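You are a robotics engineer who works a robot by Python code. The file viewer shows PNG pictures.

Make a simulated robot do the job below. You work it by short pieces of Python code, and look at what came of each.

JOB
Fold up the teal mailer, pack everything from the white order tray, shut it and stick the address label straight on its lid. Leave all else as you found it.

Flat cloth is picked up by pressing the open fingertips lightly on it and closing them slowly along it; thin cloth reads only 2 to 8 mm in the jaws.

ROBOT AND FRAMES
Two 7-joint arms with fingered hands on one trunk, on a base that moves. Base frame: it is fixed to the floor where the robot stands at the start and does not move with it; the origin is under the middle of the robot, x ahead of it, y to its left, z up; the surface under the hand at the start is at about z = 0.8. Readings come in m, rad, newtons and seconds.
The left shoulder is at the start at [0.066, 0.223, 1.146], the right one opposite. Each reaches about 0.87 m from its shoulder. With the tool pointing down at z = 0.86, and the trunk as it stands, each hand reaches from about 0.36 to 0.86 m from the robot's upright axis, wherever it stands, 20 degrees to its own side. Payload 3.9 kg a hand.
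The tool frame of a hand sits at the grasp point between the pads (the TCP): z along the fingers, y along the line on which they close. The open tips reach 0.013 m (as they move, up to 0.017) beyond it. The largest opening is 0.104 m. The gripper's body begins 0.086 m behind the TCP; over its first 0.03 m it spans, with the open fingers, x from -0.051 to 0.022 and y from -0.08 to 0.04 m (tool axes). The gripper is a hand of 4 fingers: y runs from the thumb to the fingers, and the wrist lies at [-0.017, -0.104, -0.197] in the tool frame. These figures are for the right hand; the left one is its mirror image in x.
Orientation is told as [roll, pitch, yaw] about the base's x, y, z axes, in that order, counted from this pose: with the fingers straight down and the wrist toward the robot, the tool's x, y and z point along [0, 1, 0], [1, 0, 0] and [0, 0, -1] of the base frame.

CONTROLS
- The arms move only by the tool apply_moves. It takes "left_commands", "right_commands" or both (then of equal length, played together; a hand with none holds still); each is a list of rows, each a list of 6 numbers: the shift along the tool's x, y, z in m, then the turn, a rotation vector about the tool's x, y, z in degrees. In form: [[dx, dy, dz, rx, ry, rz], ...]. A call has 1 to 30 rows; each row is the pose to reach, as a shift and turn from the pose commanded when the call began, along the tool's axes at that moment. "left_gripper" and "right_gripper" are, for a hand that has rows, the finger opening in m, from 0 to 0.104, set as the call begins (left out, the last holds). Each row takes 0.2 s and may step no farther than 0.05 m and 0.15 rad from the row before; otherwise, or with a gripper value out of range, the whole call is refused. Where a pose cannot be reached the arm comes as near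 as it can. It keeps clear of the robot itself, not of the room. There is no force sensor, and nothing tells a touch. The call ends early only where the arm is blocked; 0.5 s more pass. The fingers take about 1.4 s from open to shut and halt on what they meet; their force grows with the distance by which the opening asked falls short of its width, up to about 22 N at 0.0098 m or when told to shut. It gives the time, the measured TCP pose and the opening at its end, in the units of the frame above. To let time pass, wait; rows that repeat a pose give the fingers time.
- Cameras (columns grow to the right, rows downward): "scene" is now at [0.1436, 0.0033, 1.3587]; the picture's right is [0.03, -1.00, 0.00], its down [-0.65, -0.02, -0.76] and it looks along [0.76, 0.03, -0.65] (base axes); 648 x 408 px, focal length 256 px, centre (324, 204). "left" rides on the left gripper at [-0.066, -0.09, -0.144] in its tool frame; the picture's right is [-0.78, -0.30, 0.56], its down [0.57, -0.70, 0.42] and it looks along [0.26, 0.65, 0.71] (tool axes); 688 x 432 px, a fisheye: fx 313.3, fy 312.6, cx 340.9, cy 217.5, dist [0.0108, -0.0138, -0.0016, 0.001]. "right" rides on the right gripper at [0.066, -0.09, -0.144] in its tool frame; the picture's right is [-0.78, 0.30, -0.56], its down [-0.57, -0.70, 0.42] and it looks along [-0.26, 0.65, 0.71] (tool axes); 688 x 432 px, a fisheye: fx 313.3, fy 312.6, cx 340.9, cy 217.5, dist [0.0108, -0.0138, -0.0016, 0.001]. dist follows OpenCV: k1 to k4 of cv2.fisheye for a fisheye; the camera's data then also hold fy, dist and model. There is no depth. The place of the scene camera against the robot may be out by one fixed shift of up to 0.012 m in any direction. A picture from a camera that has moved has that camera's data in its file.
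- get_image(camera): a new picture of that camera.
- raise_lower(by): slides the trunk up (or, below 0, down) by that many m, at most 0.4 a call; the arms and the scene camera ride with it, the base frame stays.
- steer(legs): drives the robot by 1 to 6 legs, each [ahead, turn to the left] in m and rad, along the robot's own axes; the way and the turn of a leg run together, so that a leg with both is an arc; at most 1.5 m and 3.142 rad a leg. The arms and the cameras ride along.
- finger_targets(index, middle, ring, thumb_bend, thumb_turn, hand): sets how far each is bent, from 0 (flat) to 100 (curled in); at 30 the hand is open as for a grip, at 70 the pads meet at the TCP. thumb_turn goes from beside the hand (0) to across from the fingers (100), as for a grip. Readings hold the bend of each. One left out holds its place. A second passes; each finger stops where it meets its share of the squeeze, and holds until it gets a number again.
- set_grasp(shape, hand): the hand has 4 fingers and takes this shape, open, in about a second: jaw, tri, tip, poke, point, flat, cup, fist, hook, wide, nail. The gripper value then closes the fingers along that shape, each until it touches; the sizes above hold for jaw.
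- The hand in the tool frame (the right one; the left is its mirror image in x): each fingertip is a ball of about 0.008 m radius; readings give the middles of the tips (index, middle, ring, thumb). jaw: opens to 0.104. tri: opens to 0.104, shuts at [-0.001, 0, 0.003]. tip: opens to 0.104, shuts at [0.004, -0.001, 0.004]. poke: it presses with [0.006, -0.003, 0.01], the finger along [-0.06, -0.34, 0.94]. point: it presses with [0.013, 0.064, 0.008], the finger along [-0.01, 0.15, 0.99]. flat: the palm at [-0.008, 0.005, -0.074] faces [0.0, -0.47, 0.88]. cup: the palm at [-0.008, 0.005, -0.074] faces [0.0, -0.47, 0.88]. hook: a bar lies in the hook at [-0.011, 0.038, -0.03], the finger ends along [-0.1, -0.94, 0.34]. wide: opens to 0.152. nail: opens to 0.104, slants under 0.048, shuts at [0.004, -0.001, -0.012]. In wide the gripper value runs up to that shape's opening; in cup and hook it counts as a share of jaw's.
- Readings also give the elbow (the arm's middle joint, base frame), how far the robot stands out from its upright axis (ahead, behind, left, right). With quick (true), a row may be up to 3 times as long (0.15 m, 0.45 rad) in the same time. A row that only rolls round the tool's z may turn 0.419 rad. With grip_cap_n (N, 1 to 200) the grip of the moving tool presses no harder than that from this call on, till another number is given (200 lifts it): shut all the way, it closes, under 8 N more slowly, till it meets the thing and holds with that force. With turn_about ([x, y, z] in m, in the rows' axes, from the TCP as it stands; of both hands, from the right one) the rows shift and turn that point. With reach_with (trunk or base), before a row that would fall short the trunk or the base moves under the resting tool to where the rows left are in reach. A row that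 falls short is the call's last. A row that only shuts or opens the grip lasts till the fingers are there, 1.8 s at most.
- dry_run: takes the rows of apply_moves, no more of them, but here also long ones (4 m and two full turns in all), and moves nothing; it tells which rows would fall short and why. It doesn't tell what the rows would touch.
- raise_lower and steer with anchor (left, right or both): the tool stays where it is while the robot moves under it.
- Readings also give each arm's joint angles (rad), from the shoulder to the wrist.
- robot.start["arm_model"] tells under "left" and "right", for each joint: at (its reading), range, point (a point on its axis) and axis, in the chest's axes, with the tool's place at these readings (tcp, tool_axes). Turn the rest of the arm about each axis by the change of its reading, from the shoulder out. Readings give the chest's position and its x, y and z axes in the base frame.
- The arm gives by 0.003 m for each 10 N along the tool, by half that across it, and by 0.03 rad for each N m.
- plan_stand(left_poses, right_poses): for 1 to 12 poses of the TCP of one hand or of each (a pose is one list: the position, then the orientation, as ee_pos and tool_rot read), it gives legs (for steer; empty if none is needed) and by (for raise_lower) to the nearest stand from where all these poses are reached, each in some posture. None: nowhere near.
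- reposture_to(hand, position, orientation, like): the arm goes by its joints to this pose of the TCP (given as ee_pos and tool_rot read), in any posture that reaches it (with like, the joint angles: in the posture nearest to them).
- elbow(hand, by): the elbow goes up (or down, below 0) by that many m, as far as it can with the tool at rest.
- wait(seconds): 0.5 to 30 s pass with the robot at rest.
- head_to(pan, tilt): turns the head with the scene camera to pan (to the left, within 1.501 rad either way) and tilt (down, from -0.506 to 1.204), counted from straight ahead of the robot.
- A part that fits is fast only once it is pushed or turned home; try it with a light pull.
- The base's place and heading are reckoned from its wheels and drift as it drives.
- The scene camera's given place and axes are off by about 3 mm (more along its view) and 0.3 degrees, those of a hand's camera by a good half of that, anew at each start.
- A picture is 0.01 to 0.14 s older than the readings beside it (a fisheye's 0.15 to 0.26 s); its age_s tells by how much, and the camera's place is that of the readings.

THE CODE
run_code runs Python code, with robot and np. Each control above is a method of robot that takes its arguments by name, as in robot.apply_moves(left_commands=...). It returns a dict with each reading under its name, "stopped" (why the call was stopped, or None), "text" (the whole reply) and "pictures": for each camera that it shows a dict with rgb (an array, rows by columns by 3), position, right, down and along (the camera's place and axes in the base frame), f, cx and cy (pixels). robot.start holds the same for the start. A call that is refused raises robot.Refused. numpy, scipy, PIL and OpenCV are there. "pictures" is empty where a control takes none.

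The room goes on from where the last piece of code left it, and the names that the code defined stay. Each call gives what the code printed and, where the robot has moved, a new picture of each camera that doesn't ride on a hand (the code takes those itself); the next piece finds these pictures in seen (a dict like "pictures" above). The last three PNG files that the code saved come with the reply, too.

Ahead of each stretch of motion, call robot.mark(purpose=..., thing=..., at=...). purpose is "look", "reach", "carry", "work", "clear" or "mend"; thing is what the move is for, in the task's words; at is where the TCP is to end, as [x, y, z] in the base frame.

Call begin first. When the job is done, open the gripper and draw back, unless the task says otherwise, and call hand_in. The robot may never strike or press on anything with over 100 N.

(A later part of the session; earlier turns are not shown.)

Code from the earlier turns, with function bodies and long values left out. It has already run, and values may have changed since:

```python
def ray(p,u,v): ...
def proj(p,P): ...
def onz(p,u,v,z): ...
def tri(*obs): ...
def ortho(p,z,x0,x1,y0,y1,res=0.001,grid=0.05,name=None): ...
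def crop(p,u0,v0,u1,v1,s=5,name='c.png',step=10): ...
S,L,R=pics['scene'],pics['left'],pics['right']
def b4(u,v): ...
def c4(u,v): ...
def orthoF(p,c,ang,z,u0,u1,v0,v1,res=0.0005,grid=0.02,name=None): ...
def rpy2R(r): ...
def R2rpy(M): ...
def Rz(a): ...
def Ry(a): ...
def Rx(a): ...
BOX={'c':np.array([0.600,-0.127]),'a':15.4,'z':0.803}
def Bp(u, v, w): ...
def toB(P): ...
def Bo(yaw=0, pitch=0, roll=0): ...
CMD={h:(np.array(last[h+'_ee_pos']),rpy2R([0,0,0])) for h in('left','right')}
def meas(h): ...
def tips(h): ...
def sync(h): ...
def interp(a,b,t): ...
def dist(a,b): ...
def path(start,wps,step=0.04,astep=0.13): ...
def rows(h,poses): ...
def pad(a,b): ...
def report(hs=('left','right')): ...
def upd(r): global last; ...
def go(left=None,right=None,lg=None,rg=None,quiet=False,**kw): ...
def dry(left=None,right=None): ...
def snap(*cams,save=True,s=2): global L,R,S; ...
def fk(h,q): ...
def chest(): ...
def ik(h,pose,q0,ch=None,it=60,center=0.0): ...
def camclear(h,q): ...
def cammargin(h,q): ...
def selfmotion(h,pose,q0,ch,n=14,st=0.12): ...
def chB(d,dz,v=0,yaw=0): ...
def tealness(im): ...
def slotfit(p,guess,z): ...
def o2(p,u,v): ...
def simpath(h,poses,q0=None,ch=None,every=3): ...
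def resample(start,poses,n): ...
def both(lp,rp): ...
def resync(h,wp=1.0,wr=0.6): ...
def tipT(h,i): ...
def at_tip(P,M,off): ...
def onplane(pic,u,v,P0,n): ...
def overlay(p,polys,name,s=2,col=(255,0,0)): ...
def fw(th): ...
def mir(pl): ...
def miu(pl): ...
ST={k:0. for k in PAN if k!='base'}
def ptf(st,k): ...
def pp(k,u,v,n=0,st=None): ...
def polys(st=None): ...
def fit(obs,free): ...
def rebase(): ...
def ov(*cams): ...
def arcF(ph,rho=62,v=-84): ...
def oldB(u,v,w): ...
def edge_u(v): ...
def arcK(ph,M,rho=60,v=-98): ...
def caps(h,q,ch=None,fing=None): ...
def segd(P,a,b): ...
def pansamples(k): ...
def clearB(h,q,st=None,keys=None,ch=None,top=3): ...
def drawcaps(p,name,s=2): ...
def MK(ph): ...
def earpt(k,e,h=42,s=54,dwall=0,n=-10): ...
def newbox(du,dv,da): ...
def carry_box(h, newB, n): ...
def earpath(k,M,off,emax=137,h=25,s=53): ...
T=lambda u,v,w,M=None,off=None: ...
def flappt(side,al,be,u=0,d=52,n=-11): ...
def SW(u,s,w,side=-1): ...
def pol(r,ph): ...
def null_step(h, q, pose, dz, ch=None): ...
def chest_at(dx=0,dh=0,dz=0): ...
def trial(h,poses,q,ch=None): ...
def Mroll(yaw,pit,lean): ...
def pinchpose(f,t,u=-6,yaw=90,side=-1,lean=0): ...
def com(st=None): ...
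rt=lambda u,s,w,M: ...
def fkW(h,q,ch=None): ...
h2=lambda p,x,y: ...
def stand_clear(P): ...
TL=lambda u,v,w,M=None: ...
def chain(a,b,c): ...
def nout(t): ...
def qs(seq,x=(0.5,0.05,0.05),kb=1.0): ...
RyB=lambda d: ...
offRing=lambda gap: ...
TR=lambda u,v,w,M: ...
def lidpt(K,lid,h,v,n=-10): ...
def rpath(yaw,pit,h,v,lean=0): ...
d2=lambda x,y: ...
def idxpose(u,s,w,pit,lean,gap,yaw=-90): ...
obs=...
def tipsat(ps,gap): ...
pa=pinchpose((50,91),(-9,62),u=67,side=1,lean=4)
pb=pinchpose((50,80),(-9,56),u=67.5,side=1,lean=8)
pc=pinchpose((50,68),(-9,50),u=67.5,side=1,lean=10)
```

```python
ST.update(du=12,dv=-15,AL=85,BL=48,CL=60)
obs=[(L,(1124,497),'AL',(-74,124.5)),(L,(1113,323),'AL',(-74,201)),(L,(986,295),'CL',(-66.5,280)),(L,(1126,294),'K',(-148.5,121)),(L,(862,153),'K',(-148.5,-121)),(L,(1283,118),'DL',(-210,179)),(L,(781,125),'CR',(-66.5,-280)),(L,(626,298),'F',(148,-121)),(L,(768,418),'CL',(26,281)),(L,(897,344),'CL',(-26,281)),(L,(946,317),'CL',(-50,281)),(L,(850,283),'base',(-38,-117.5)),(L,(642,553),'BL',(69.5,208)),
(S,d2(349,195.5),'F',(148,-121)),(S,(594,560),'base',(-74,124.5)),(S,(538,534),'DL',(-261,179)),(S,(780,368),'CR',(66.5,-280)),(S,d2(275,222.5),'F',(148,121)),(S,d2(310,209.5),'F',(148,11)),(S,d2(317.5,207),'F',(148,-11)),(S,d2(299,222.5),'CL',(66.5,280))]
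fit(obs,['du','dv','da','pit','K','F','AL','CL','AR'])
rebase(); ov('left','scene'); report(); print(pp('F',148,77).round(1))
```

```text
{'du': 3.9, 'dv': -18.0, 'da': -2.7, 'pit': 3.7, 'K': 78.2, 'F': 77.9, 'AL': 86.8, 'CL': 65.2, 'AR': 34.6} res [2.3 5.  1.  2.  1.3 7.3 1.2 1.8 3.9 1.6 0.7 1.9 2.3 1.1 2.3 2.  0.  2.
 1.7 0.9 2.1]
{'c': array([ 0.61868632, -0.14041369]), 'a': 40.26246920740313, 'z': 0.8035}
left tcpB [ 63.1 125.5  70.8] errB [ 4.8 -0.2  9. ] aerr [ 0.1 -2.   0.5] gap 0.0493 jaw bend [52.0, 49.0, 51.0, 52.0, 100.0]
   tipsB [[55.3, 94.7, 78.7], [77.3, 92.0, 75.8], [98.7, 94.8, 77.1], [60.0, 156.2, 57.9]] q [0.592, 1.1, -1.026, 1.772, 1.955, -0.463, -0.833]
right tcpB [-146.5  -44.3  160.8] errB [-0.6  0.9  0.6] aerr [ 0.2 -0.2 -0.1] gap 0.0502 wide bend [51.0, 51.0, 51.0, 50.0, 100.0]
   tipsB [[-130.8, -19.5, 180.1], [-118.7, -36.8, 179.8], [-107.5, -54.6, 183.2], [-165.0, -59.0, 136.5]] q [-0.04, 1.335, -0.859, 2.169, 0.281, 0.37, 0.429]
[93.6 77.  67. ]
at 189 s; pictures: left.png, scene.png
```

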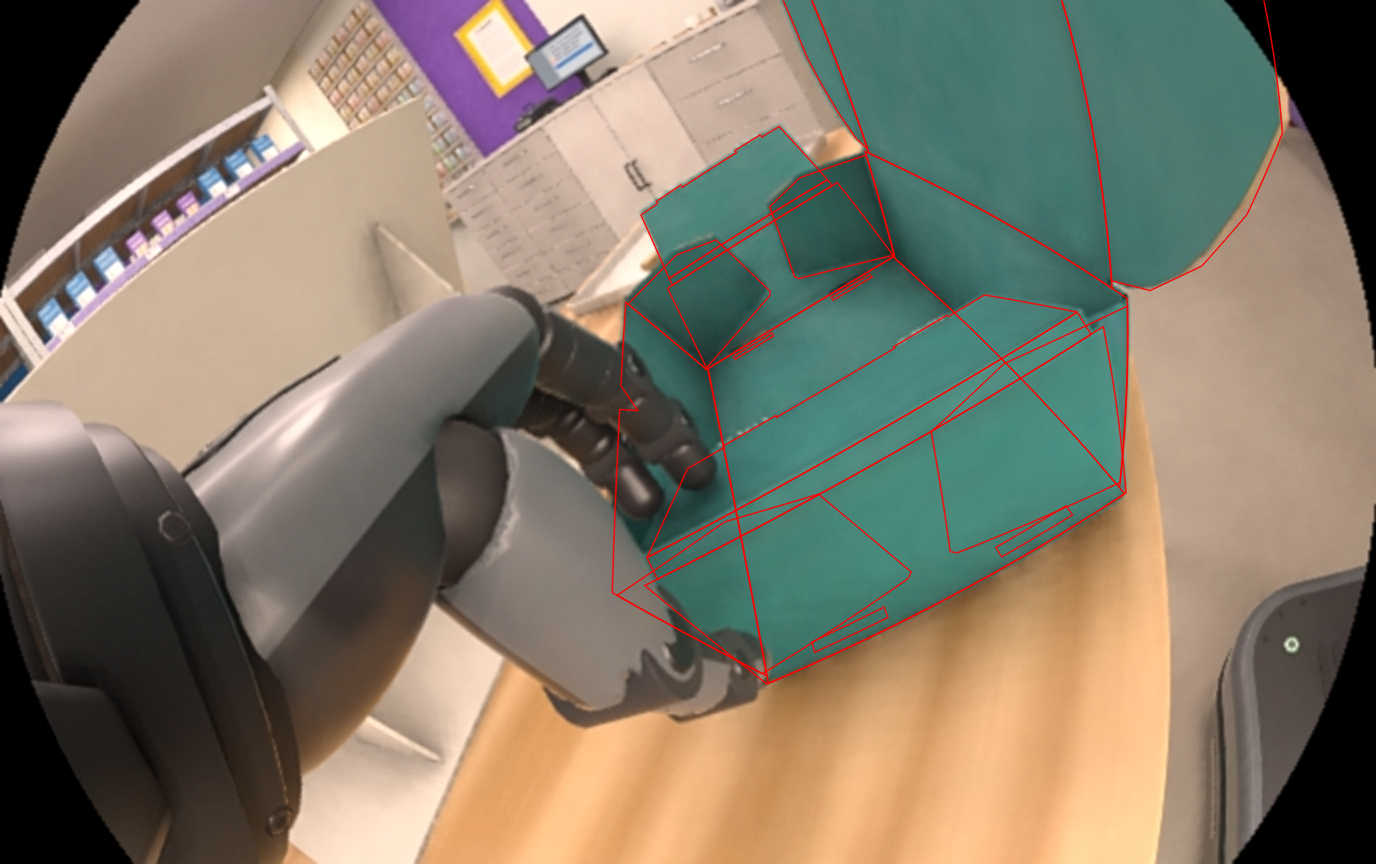

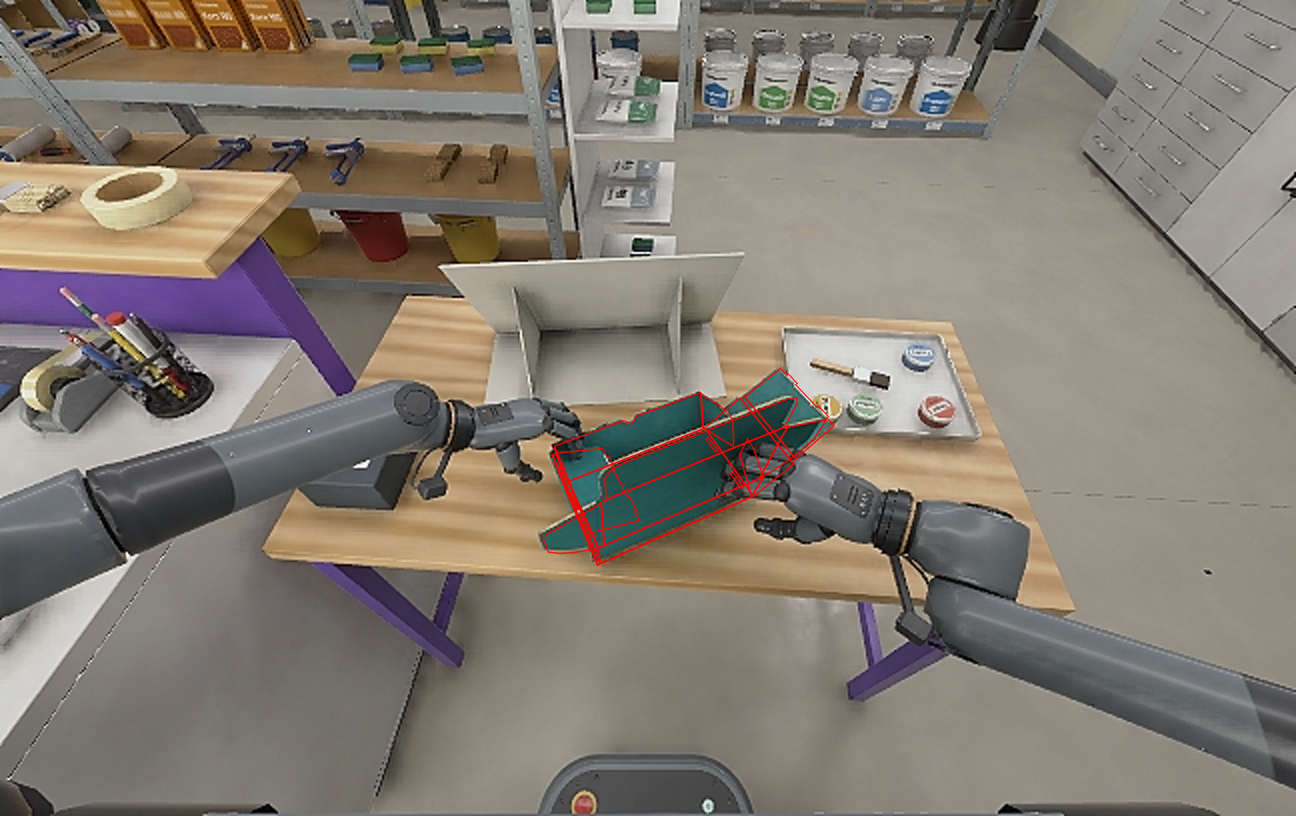

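```python
m=meas('left'); mb=toB(m[0])
tgt=(Bp(mb[0]+2,mb[1]-2,mb[2]+7),CMD['left'][1])
robot.mark(purpose='mend',thing='left side flap and front wall of the mailer',at=tgt[0].round(3).tolist())
go(left=path(CMD['left'],[tgt],step=0.009))
ST.update(pit=0,K=80,AL=88,CL=55)
snap('scene','left'); ov('left','scene'); crop(S,255,185,375,275,10,'c.png')
```

```text
left tcpB [ 65.6 123.2  76.4] errB [ 0.5 -0.3 -1.4] aerr [ 0.1 -0.2 -0.1] gap 0.0459 jaw bend [52.0, 54.0, 54.0, 52.0, 100.0]
   tipsB [[57.7, 92.4, 83.8], [78.0, 96.2, 79.1], [99.7, 97.8, 78.4], [62.6, 154.2, 64.2]] q [0.623, 1.1, -1.033, 1.766, 1.948, -0.497, -0.789]
at 190 s; pictures: scene, left.png, scene.png, c.png
```

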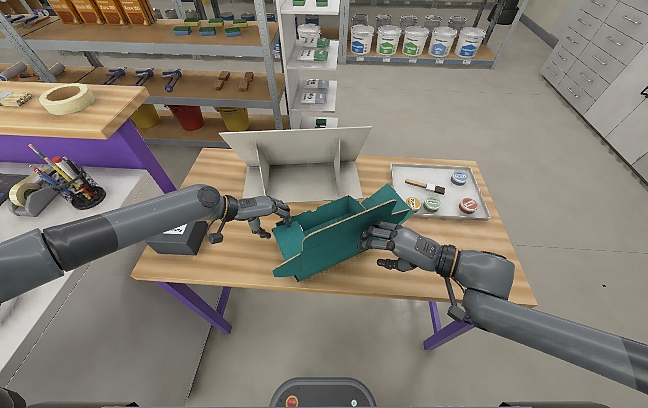

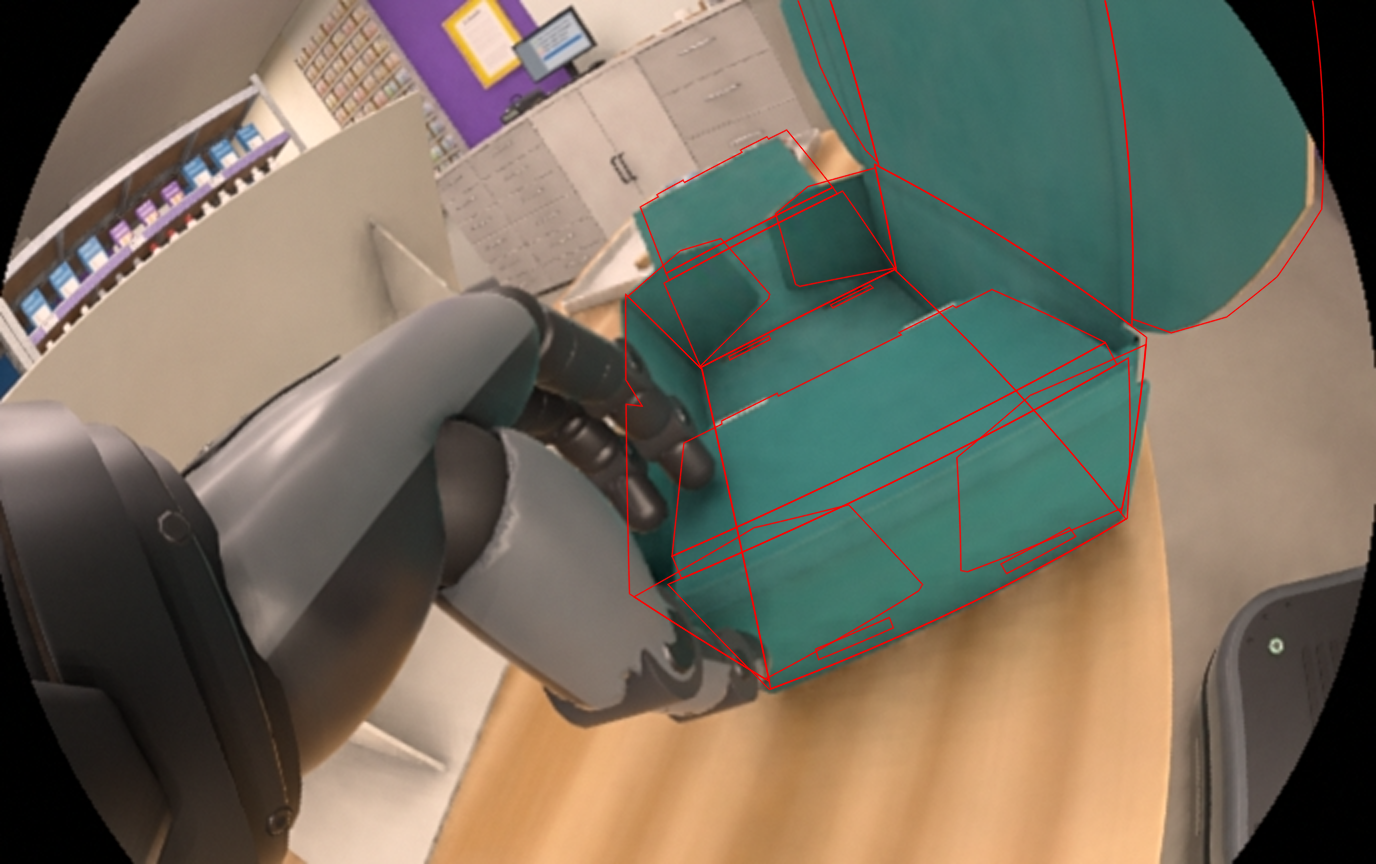

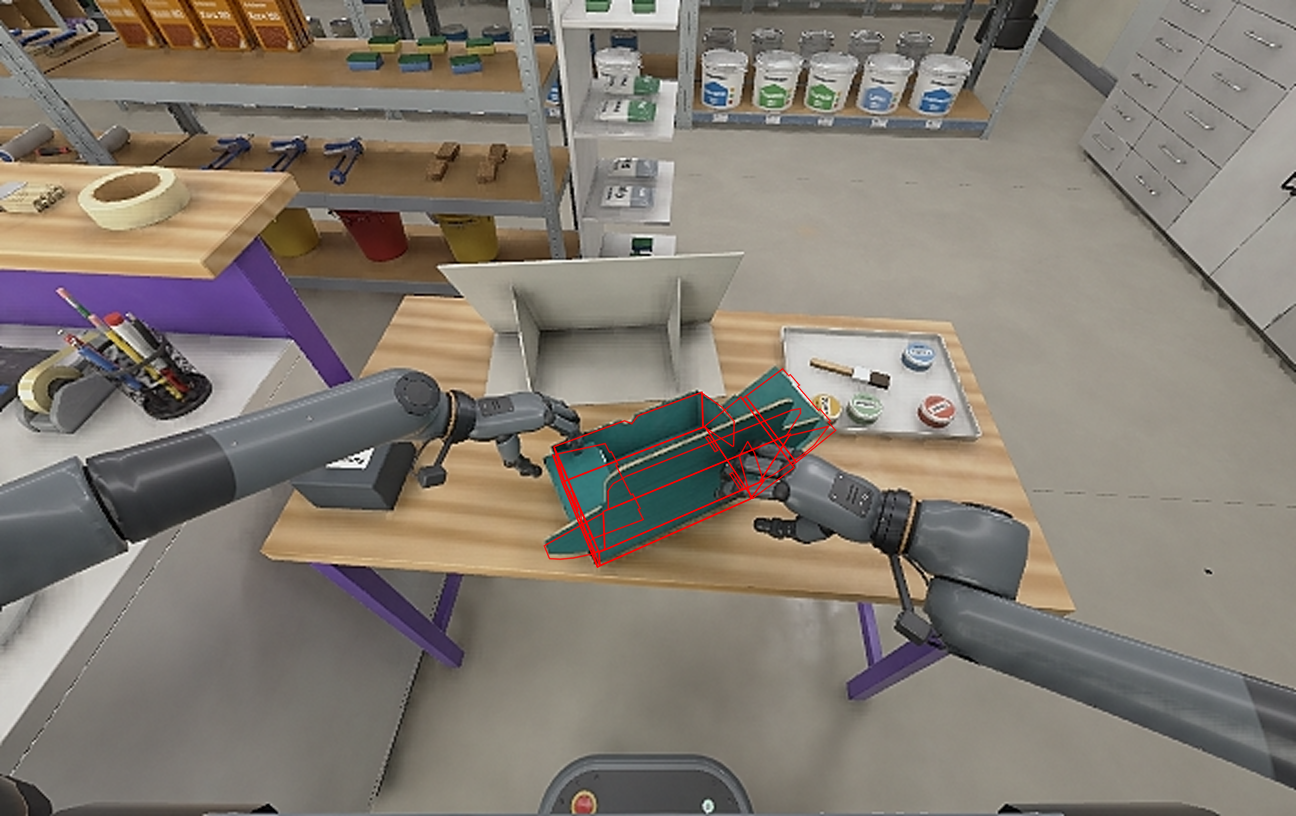

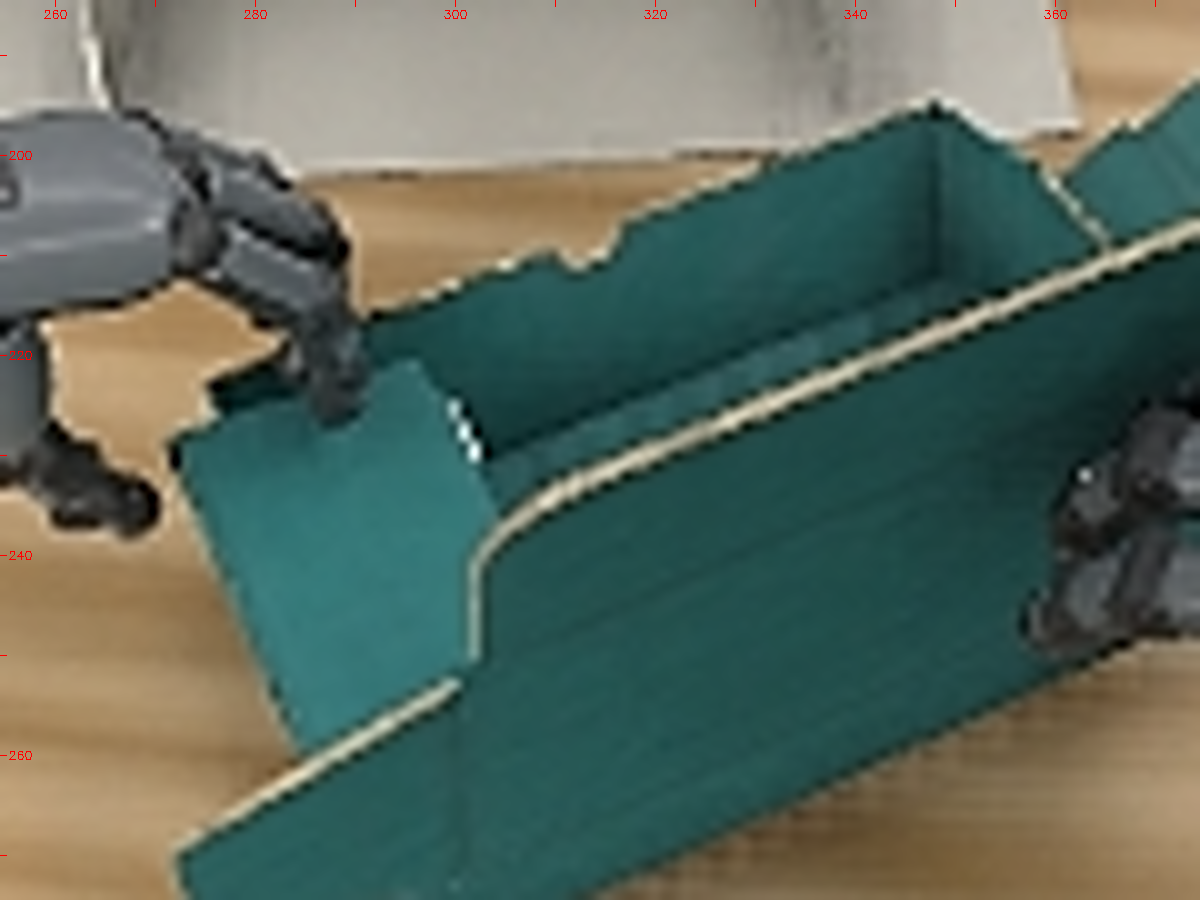

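```python
ST.update(AL=80,BL=50,CL=62,du=3)
obs=[(L,(1124,518),'AL',(-74,124.5)),(L,(772,693),'AL',(74,124.5)),(L,(1149,382),'AL',(-74,201)),(L,(990,290),'CL',(-66.5,280)),(L,(1138,337),'K',(-148.5,121)),(L,(863,175),'K',(-148.5,-121)),(L,(1311,203),'DL',(-210,179)),(L,(777,138),'CR',(-66.5,-280)),(L,(623,303),'F',(148,-121)),(L,(768,402),'CL',(26,281)),(L,(902,328),'CL',(-26,281)),(L,(953,305),'CL',(-50,281)),(L,(758,305),'FR',(78,-189.5)),
(S,d2(348,195),'F',(148,-121)),(S,(595,562),'base',(-74,124.5)),(S,d2(272,269.5),'DL',(-261,179)),(S,(777,367),'CR',(66.5,-280)),(S,d2(275,223),'F',(148,121)),(S,d2(310,209.5),'F',(148,11)),(S,d2(317,207),'F',(148,-11)),(S,d2(296,220.5),'CL',(66.5,280)),(S,d2(271,229),'AL',(74,201))]
fit(obs,['du','dv','da','K','F','AL','CL','AR'])
rebase(); ov('left'); report(); print(pp('F',148,77).round(1)); crop(L,285,150,400,320,7,'a.png')
```

```text
{'du': 4.6, 'dv': 1.1, 'da': 1.6, 'K': 80.9, 'F': 79.4, 'AL': 79.1, 'CL': 55.1, 'AR': 33.0} res [0.5 2.1 0.3 2.2 0.2 2.9 1.8 1.3 3.2 0.6 2.9 1.3 1.6 0.8 1.9 1.6 0.9 0.7
 0.6 0.3 1.2 0.2]
{'c': array([ 0.62148302, -0.13664901]), 'a': 41.89124836640282, 'z': 0.8035}
left tcpB [ 64.5 120.4  76.4] errB [ 0.5 -0.3 -1.4] aerr [ 0.1 -0.2 -0.1] gap 0.0459 jaw bend [52.0, 54.0, 54.0, 52.0, 100.0]
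   tipsB [[55.7, 89.8, 83.8], [76.1, 93.0, 79.1], [97.8, 93.9, 78.4], [62.3, 151.4, 64.2]] q [0.623, 1.1, -1.033, 1.766, 1.948, -0.497, -0.789]
right tcpB [-152.1  -41.4  160.7] errB [-0.3  0.6  0.5] aerr [ 0.3 -0.1 -0. ] gap 0.0502 wide bend [51.0, 51.0, 51.0, 50.0, 100.0]
   tipsB [[-135.6, -17.1, 180.0], [-124.0, -34.7, 179.7], [-114.8, -53.6, 181.7], [-171.0, -55.5, 136.4]] q [-0.04, 1.335, -0.857, 2.171, 0.281, 0.368, 0.431]
[87.1 77.  73.3]
at 190 s; pictures: left.png, a.png
```

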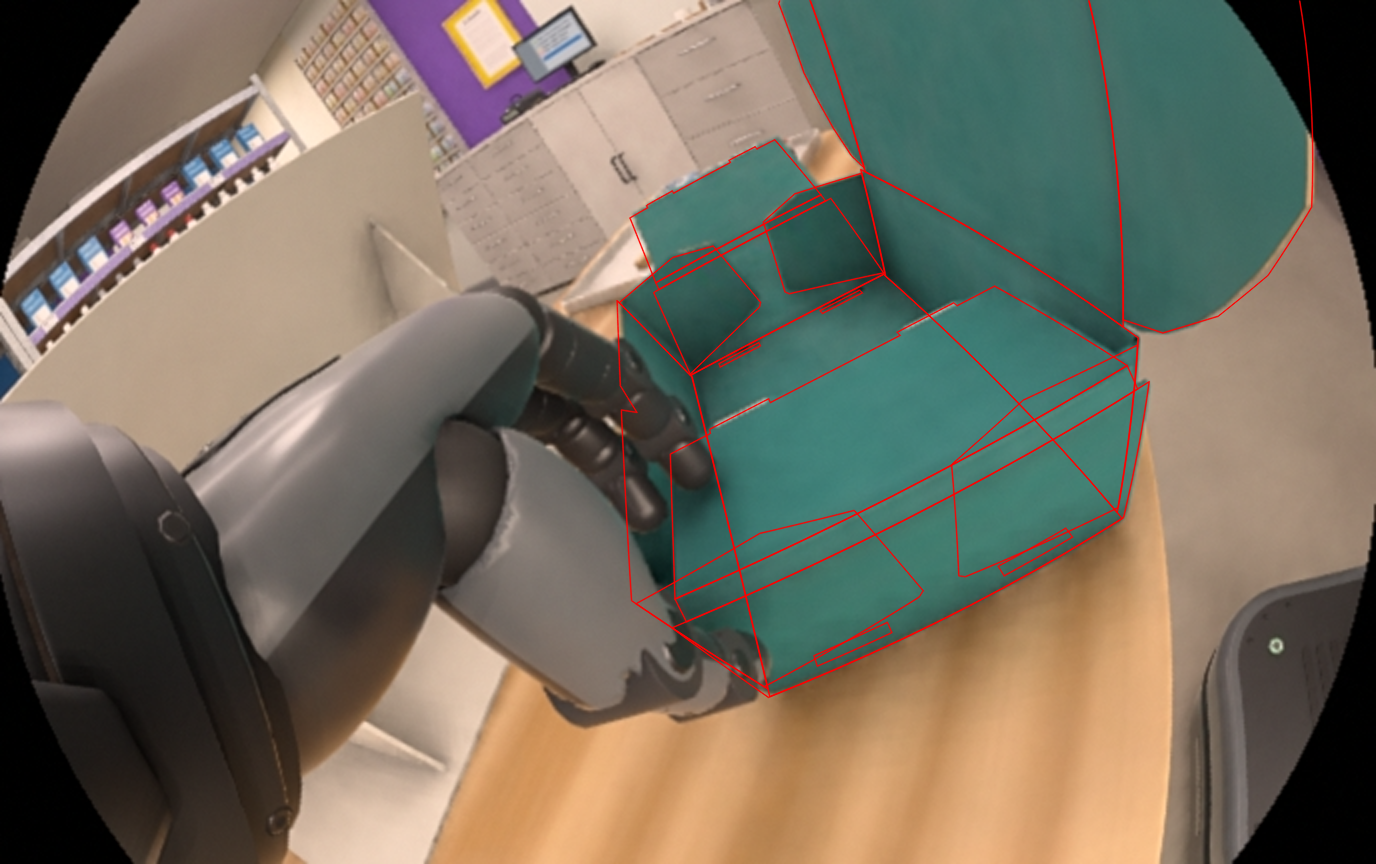

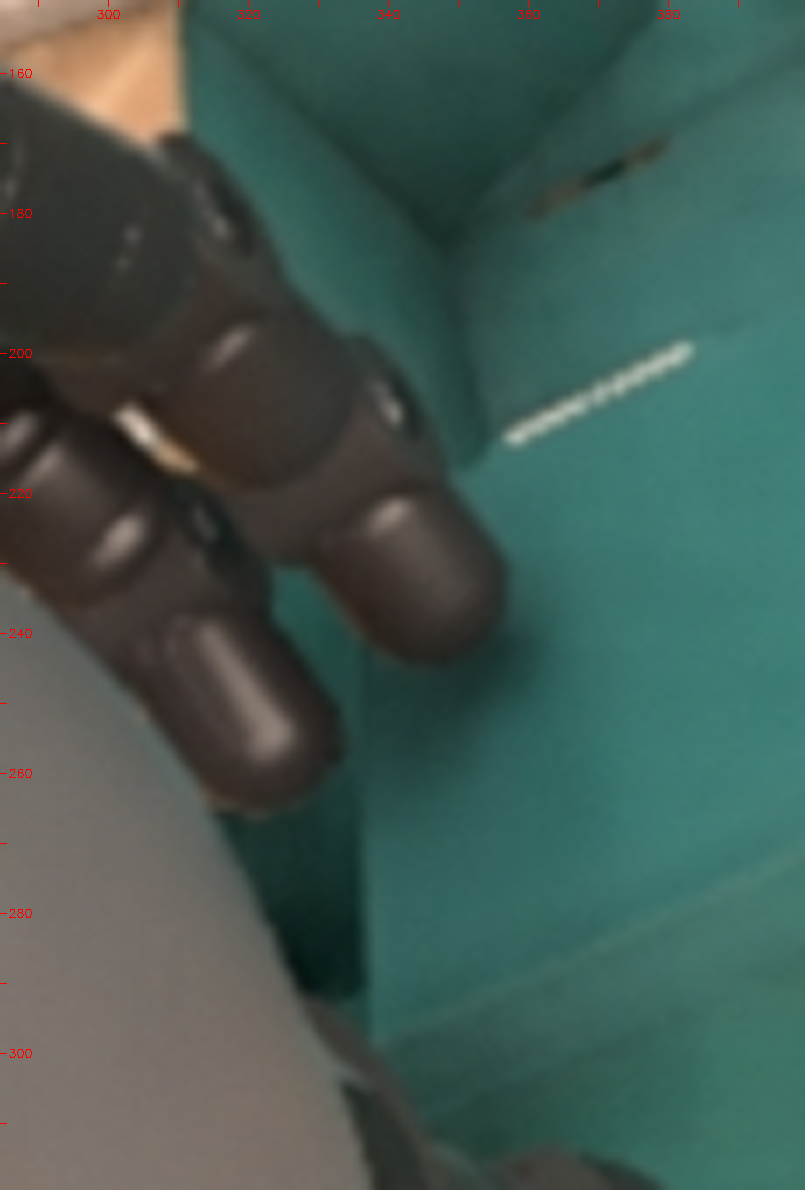

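```python
oI=tipT('left',0); oRg=tipT('left',2); oT=tipT('left',3); print(oI,oRg,oT)
def ipose(u,s,w,pit,lean,yaw=-90): return at_tip(SW(u,s,w,1),Mroll(yaw,pit,lean),oI)
def show(ps): print([toB(ps[0]+ps[1]@o).round(1).tolist() for o in (oI,oRg,oT)])
print(np.degrees(R2rpy(Rz(-BOX['a'])@CMD['left'][1])))
W=[ipose(57,41,85.5,-17,17),ipose(58.5,46,84.5,-15,24),ipose(46,47,83,-15,24)]
for w_ in W: show(w_)
pl=path(CMD['left'],W,step=0.006); simpath('left',pl,every=2)
robot.mark(purpose='work',thing='front wall of the mailer',at=W[-1][0].round(3).tolist())
r=upd(robot.finger_targets(middle=8,hand='left'))
go(left=path(CMD['left'],W[:2],step=0.006))
ST.update(AL=87,CL=50)
snap('scene','left'); ov('left'); crop(S,255,185,375,275,10,'c.png')
```

```text
[-0.0104  0.0308  0.0034] [0.0321 0.028  0.0007] [ 0.0005 -0.0333  0.0027]
[-10.44522644 -16.70077314 -85.9074577 ]
[[57.0, 83.5, 85.5], [98.2, 87.0, 74.8], [62.1, 145.0, 65.0]]
[[58.5, 78.5, 84.5], [98.1, 81.9, 68.9], [62.0, 140.6, 65.5]]
[[46.0, 77.5, 83.0], [85.6, 80.9, 67.4], [49.5, 139.6, 64.0]]
l 0 [ 0.63  1.06 -1.    1.71  2.01 -0.58 -0.82] err 0.0000 elbowB [-59. 540. 379.] lim 0.81 cam 36
l 2 [ 0.68  0.96 -0.97  1.52  2.13 -0.78 -0.81] err 0.0000 elbowB [-50. 511. 367.] lim 0.73 cam 23
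l 4 [ 0.67  0.97 -0.98  1.55  2.12 -0.76 -0.79] err 0.0001 elbowB [-52. 515. 367.] lim 0.74 cam 24
l 5 [ 0.66  0.98 -0.99  1.57  2.11 -0.74 -0.79] err 0.0001 elbowB [-52. 517. 368.] lim 0.75 cam 24
left tcpB [ 66.2 108.6  74.9] errB [ 0.1 -0.6 -1.1] aerr [-0.1  0.  -0.2] gap 0.0502 fingers bend [51.0, 8.0, 52.0, 48.0, 100.0]
   tipsB [[58.5, 76.9, 82.3], [89.6, 19.6, 100.4], [98.6, 78.7, 68.7], [62.2, 140.0, 64.4]] q [0.684, 0.965, -0.986, 1.518, 2.142, -0.775, -0.815]
at 193 s; pictures: scene, scene.png, left.png, c.png
```

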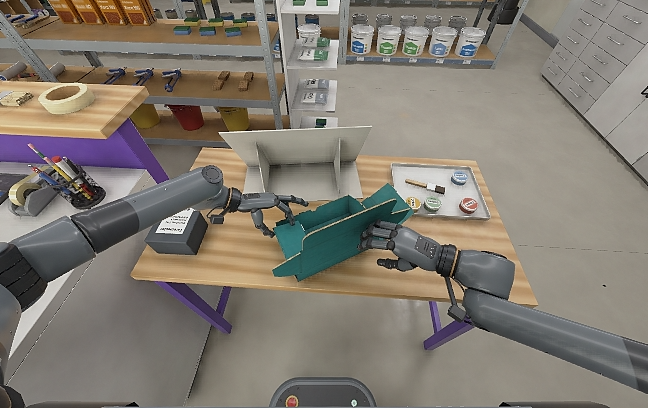

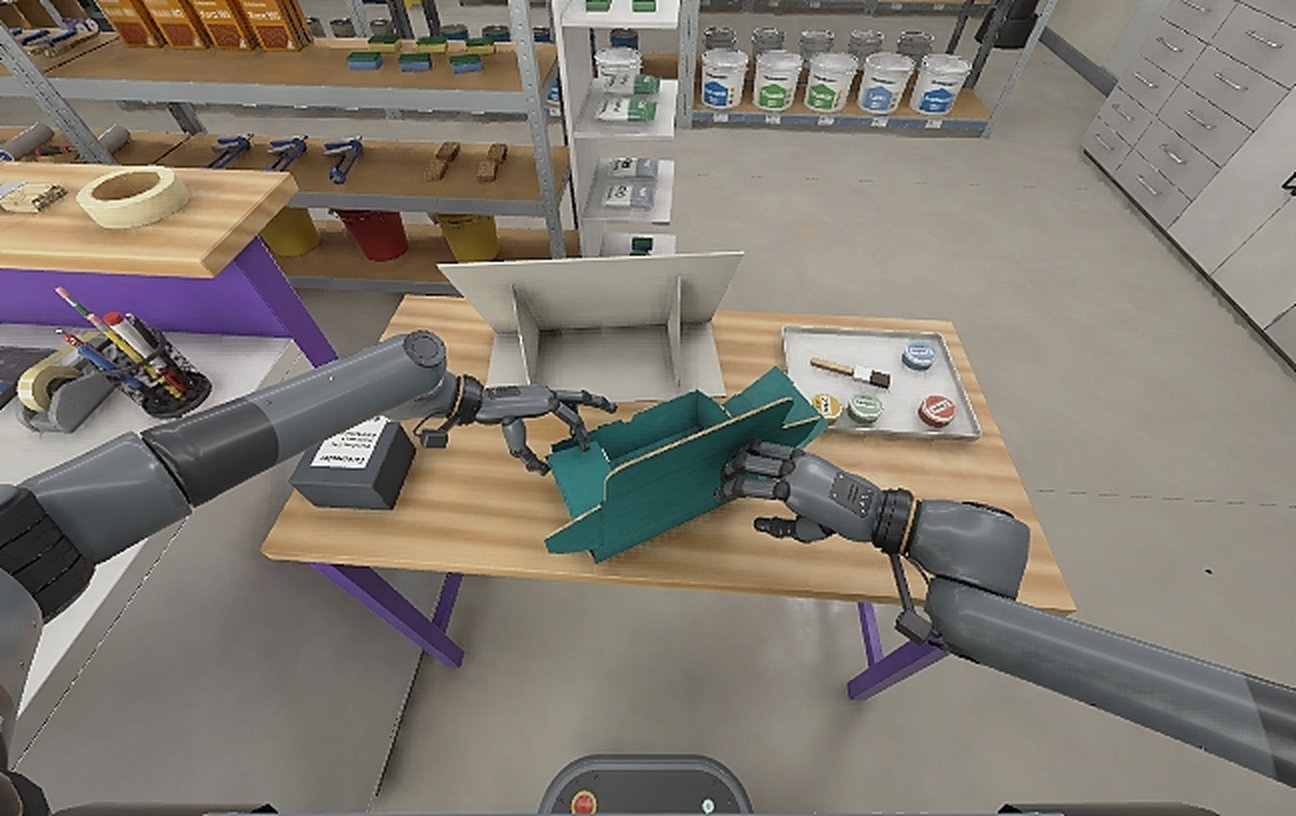

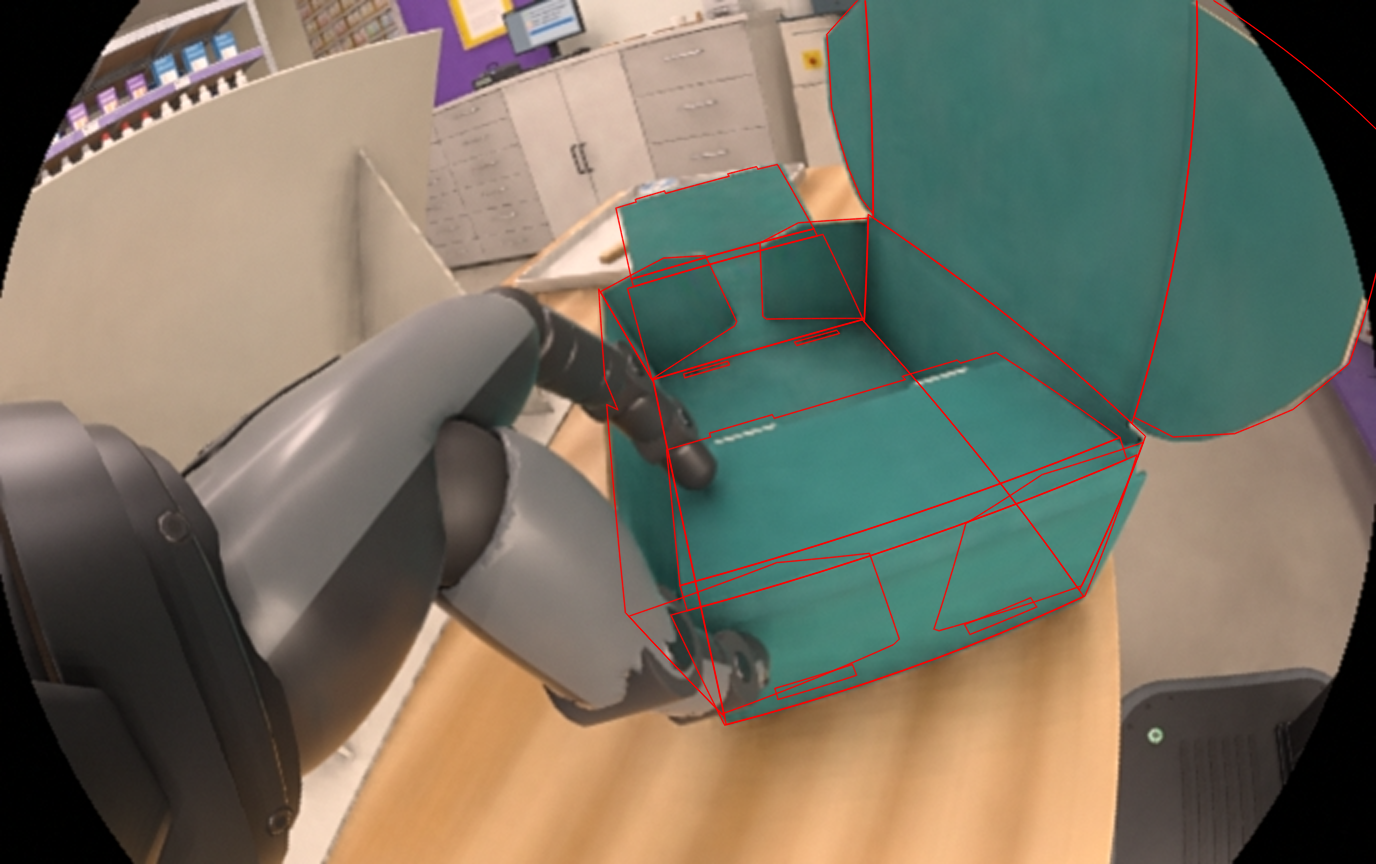

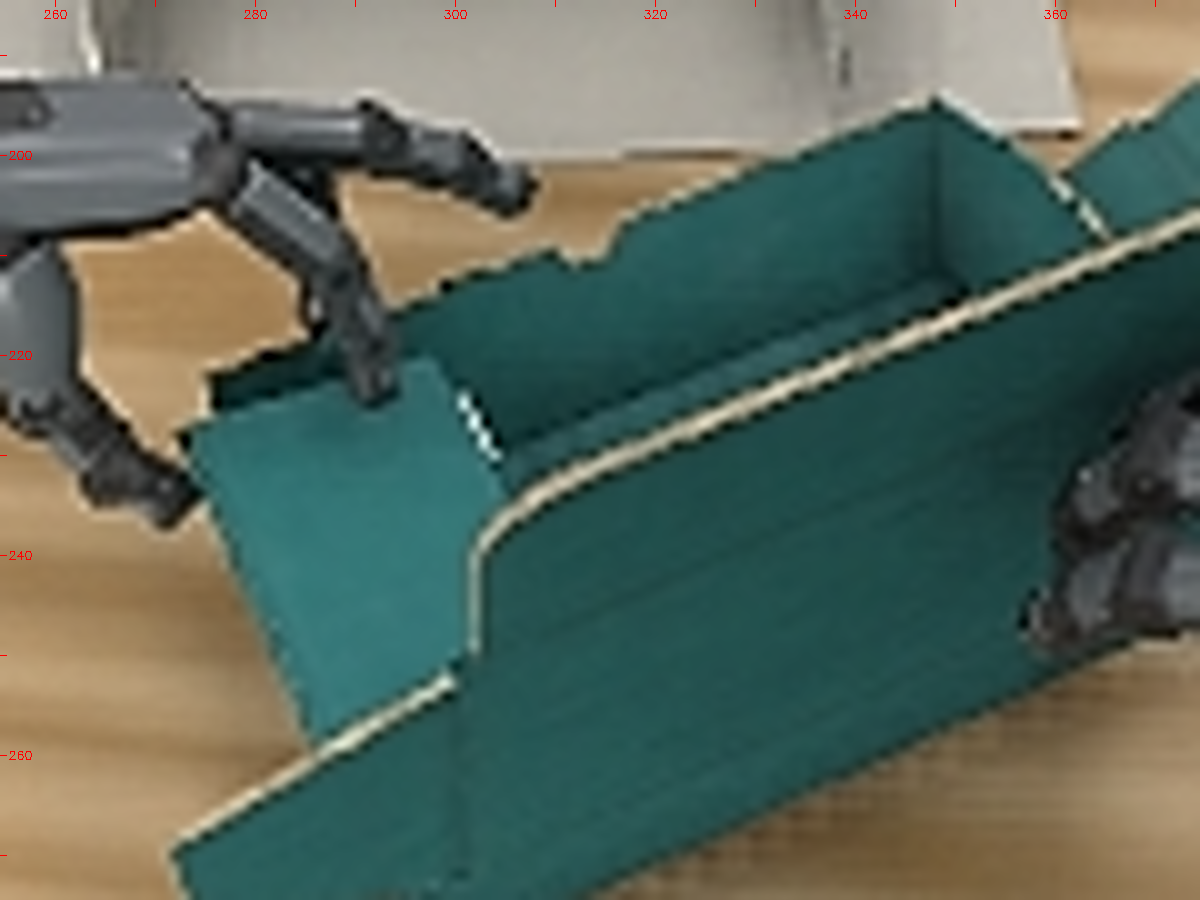

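```python
lp=path(CMD['left'],[ipose(44,47,84.5,-15,24)],step=0.004)
cr=toB(CMD['right'][0]); rp=path(CMD['right'],[(Bp(cr[0]+12,cr[1],cr[2]+1),CMD['right'][1])])
lp,rp=both(lp,rp)
go(left=lp,right=rp)
ST.update(AL=83,CL=55,F=89,K=85)
snap('scene','left'); ov('left'); crop(S,255,185,375,275,10,'c.png')
```

```text
left tcpB [ 51.8 106.6  76.7] errB [ 0.2 -1.5  0.7] aerr [ 0.1 -0.1 -0. ] gap 0.0503 fingers bend [51.0, 8.0, 52.0, 48.0, 100.0]
   tipsB [[44.1, 74.9, 84.1], [75.3, 17.7, 102.2], [84.2, 76.9, 70.6], [47.7, 138.1, 66.2]] q [0.67, 0.99, -1.002, 1.588, 2.119, -0.731, -0.778]
right tcpB [-139.   -43.4  159.9] errB [ 0.8 -1.4 -1.3] aerr [ 0.3 -0.1 -0. ] gap 0.0502 wide bend [51.0, 51.0, 51.0, 50.0, 100.0]
   tipsB [[-122.6, -19.1, 179.2], [-111.0, -36.8, 178.9], [-100.4, -54.9, 181.5], [-157.9, -57.6, 135.6]] q [0.007, 1.321, -0.878, 2.154, 0.279, 0.356, 0.452]
at 195 s; pictures: scene, scene.png, left.png, c.png
```

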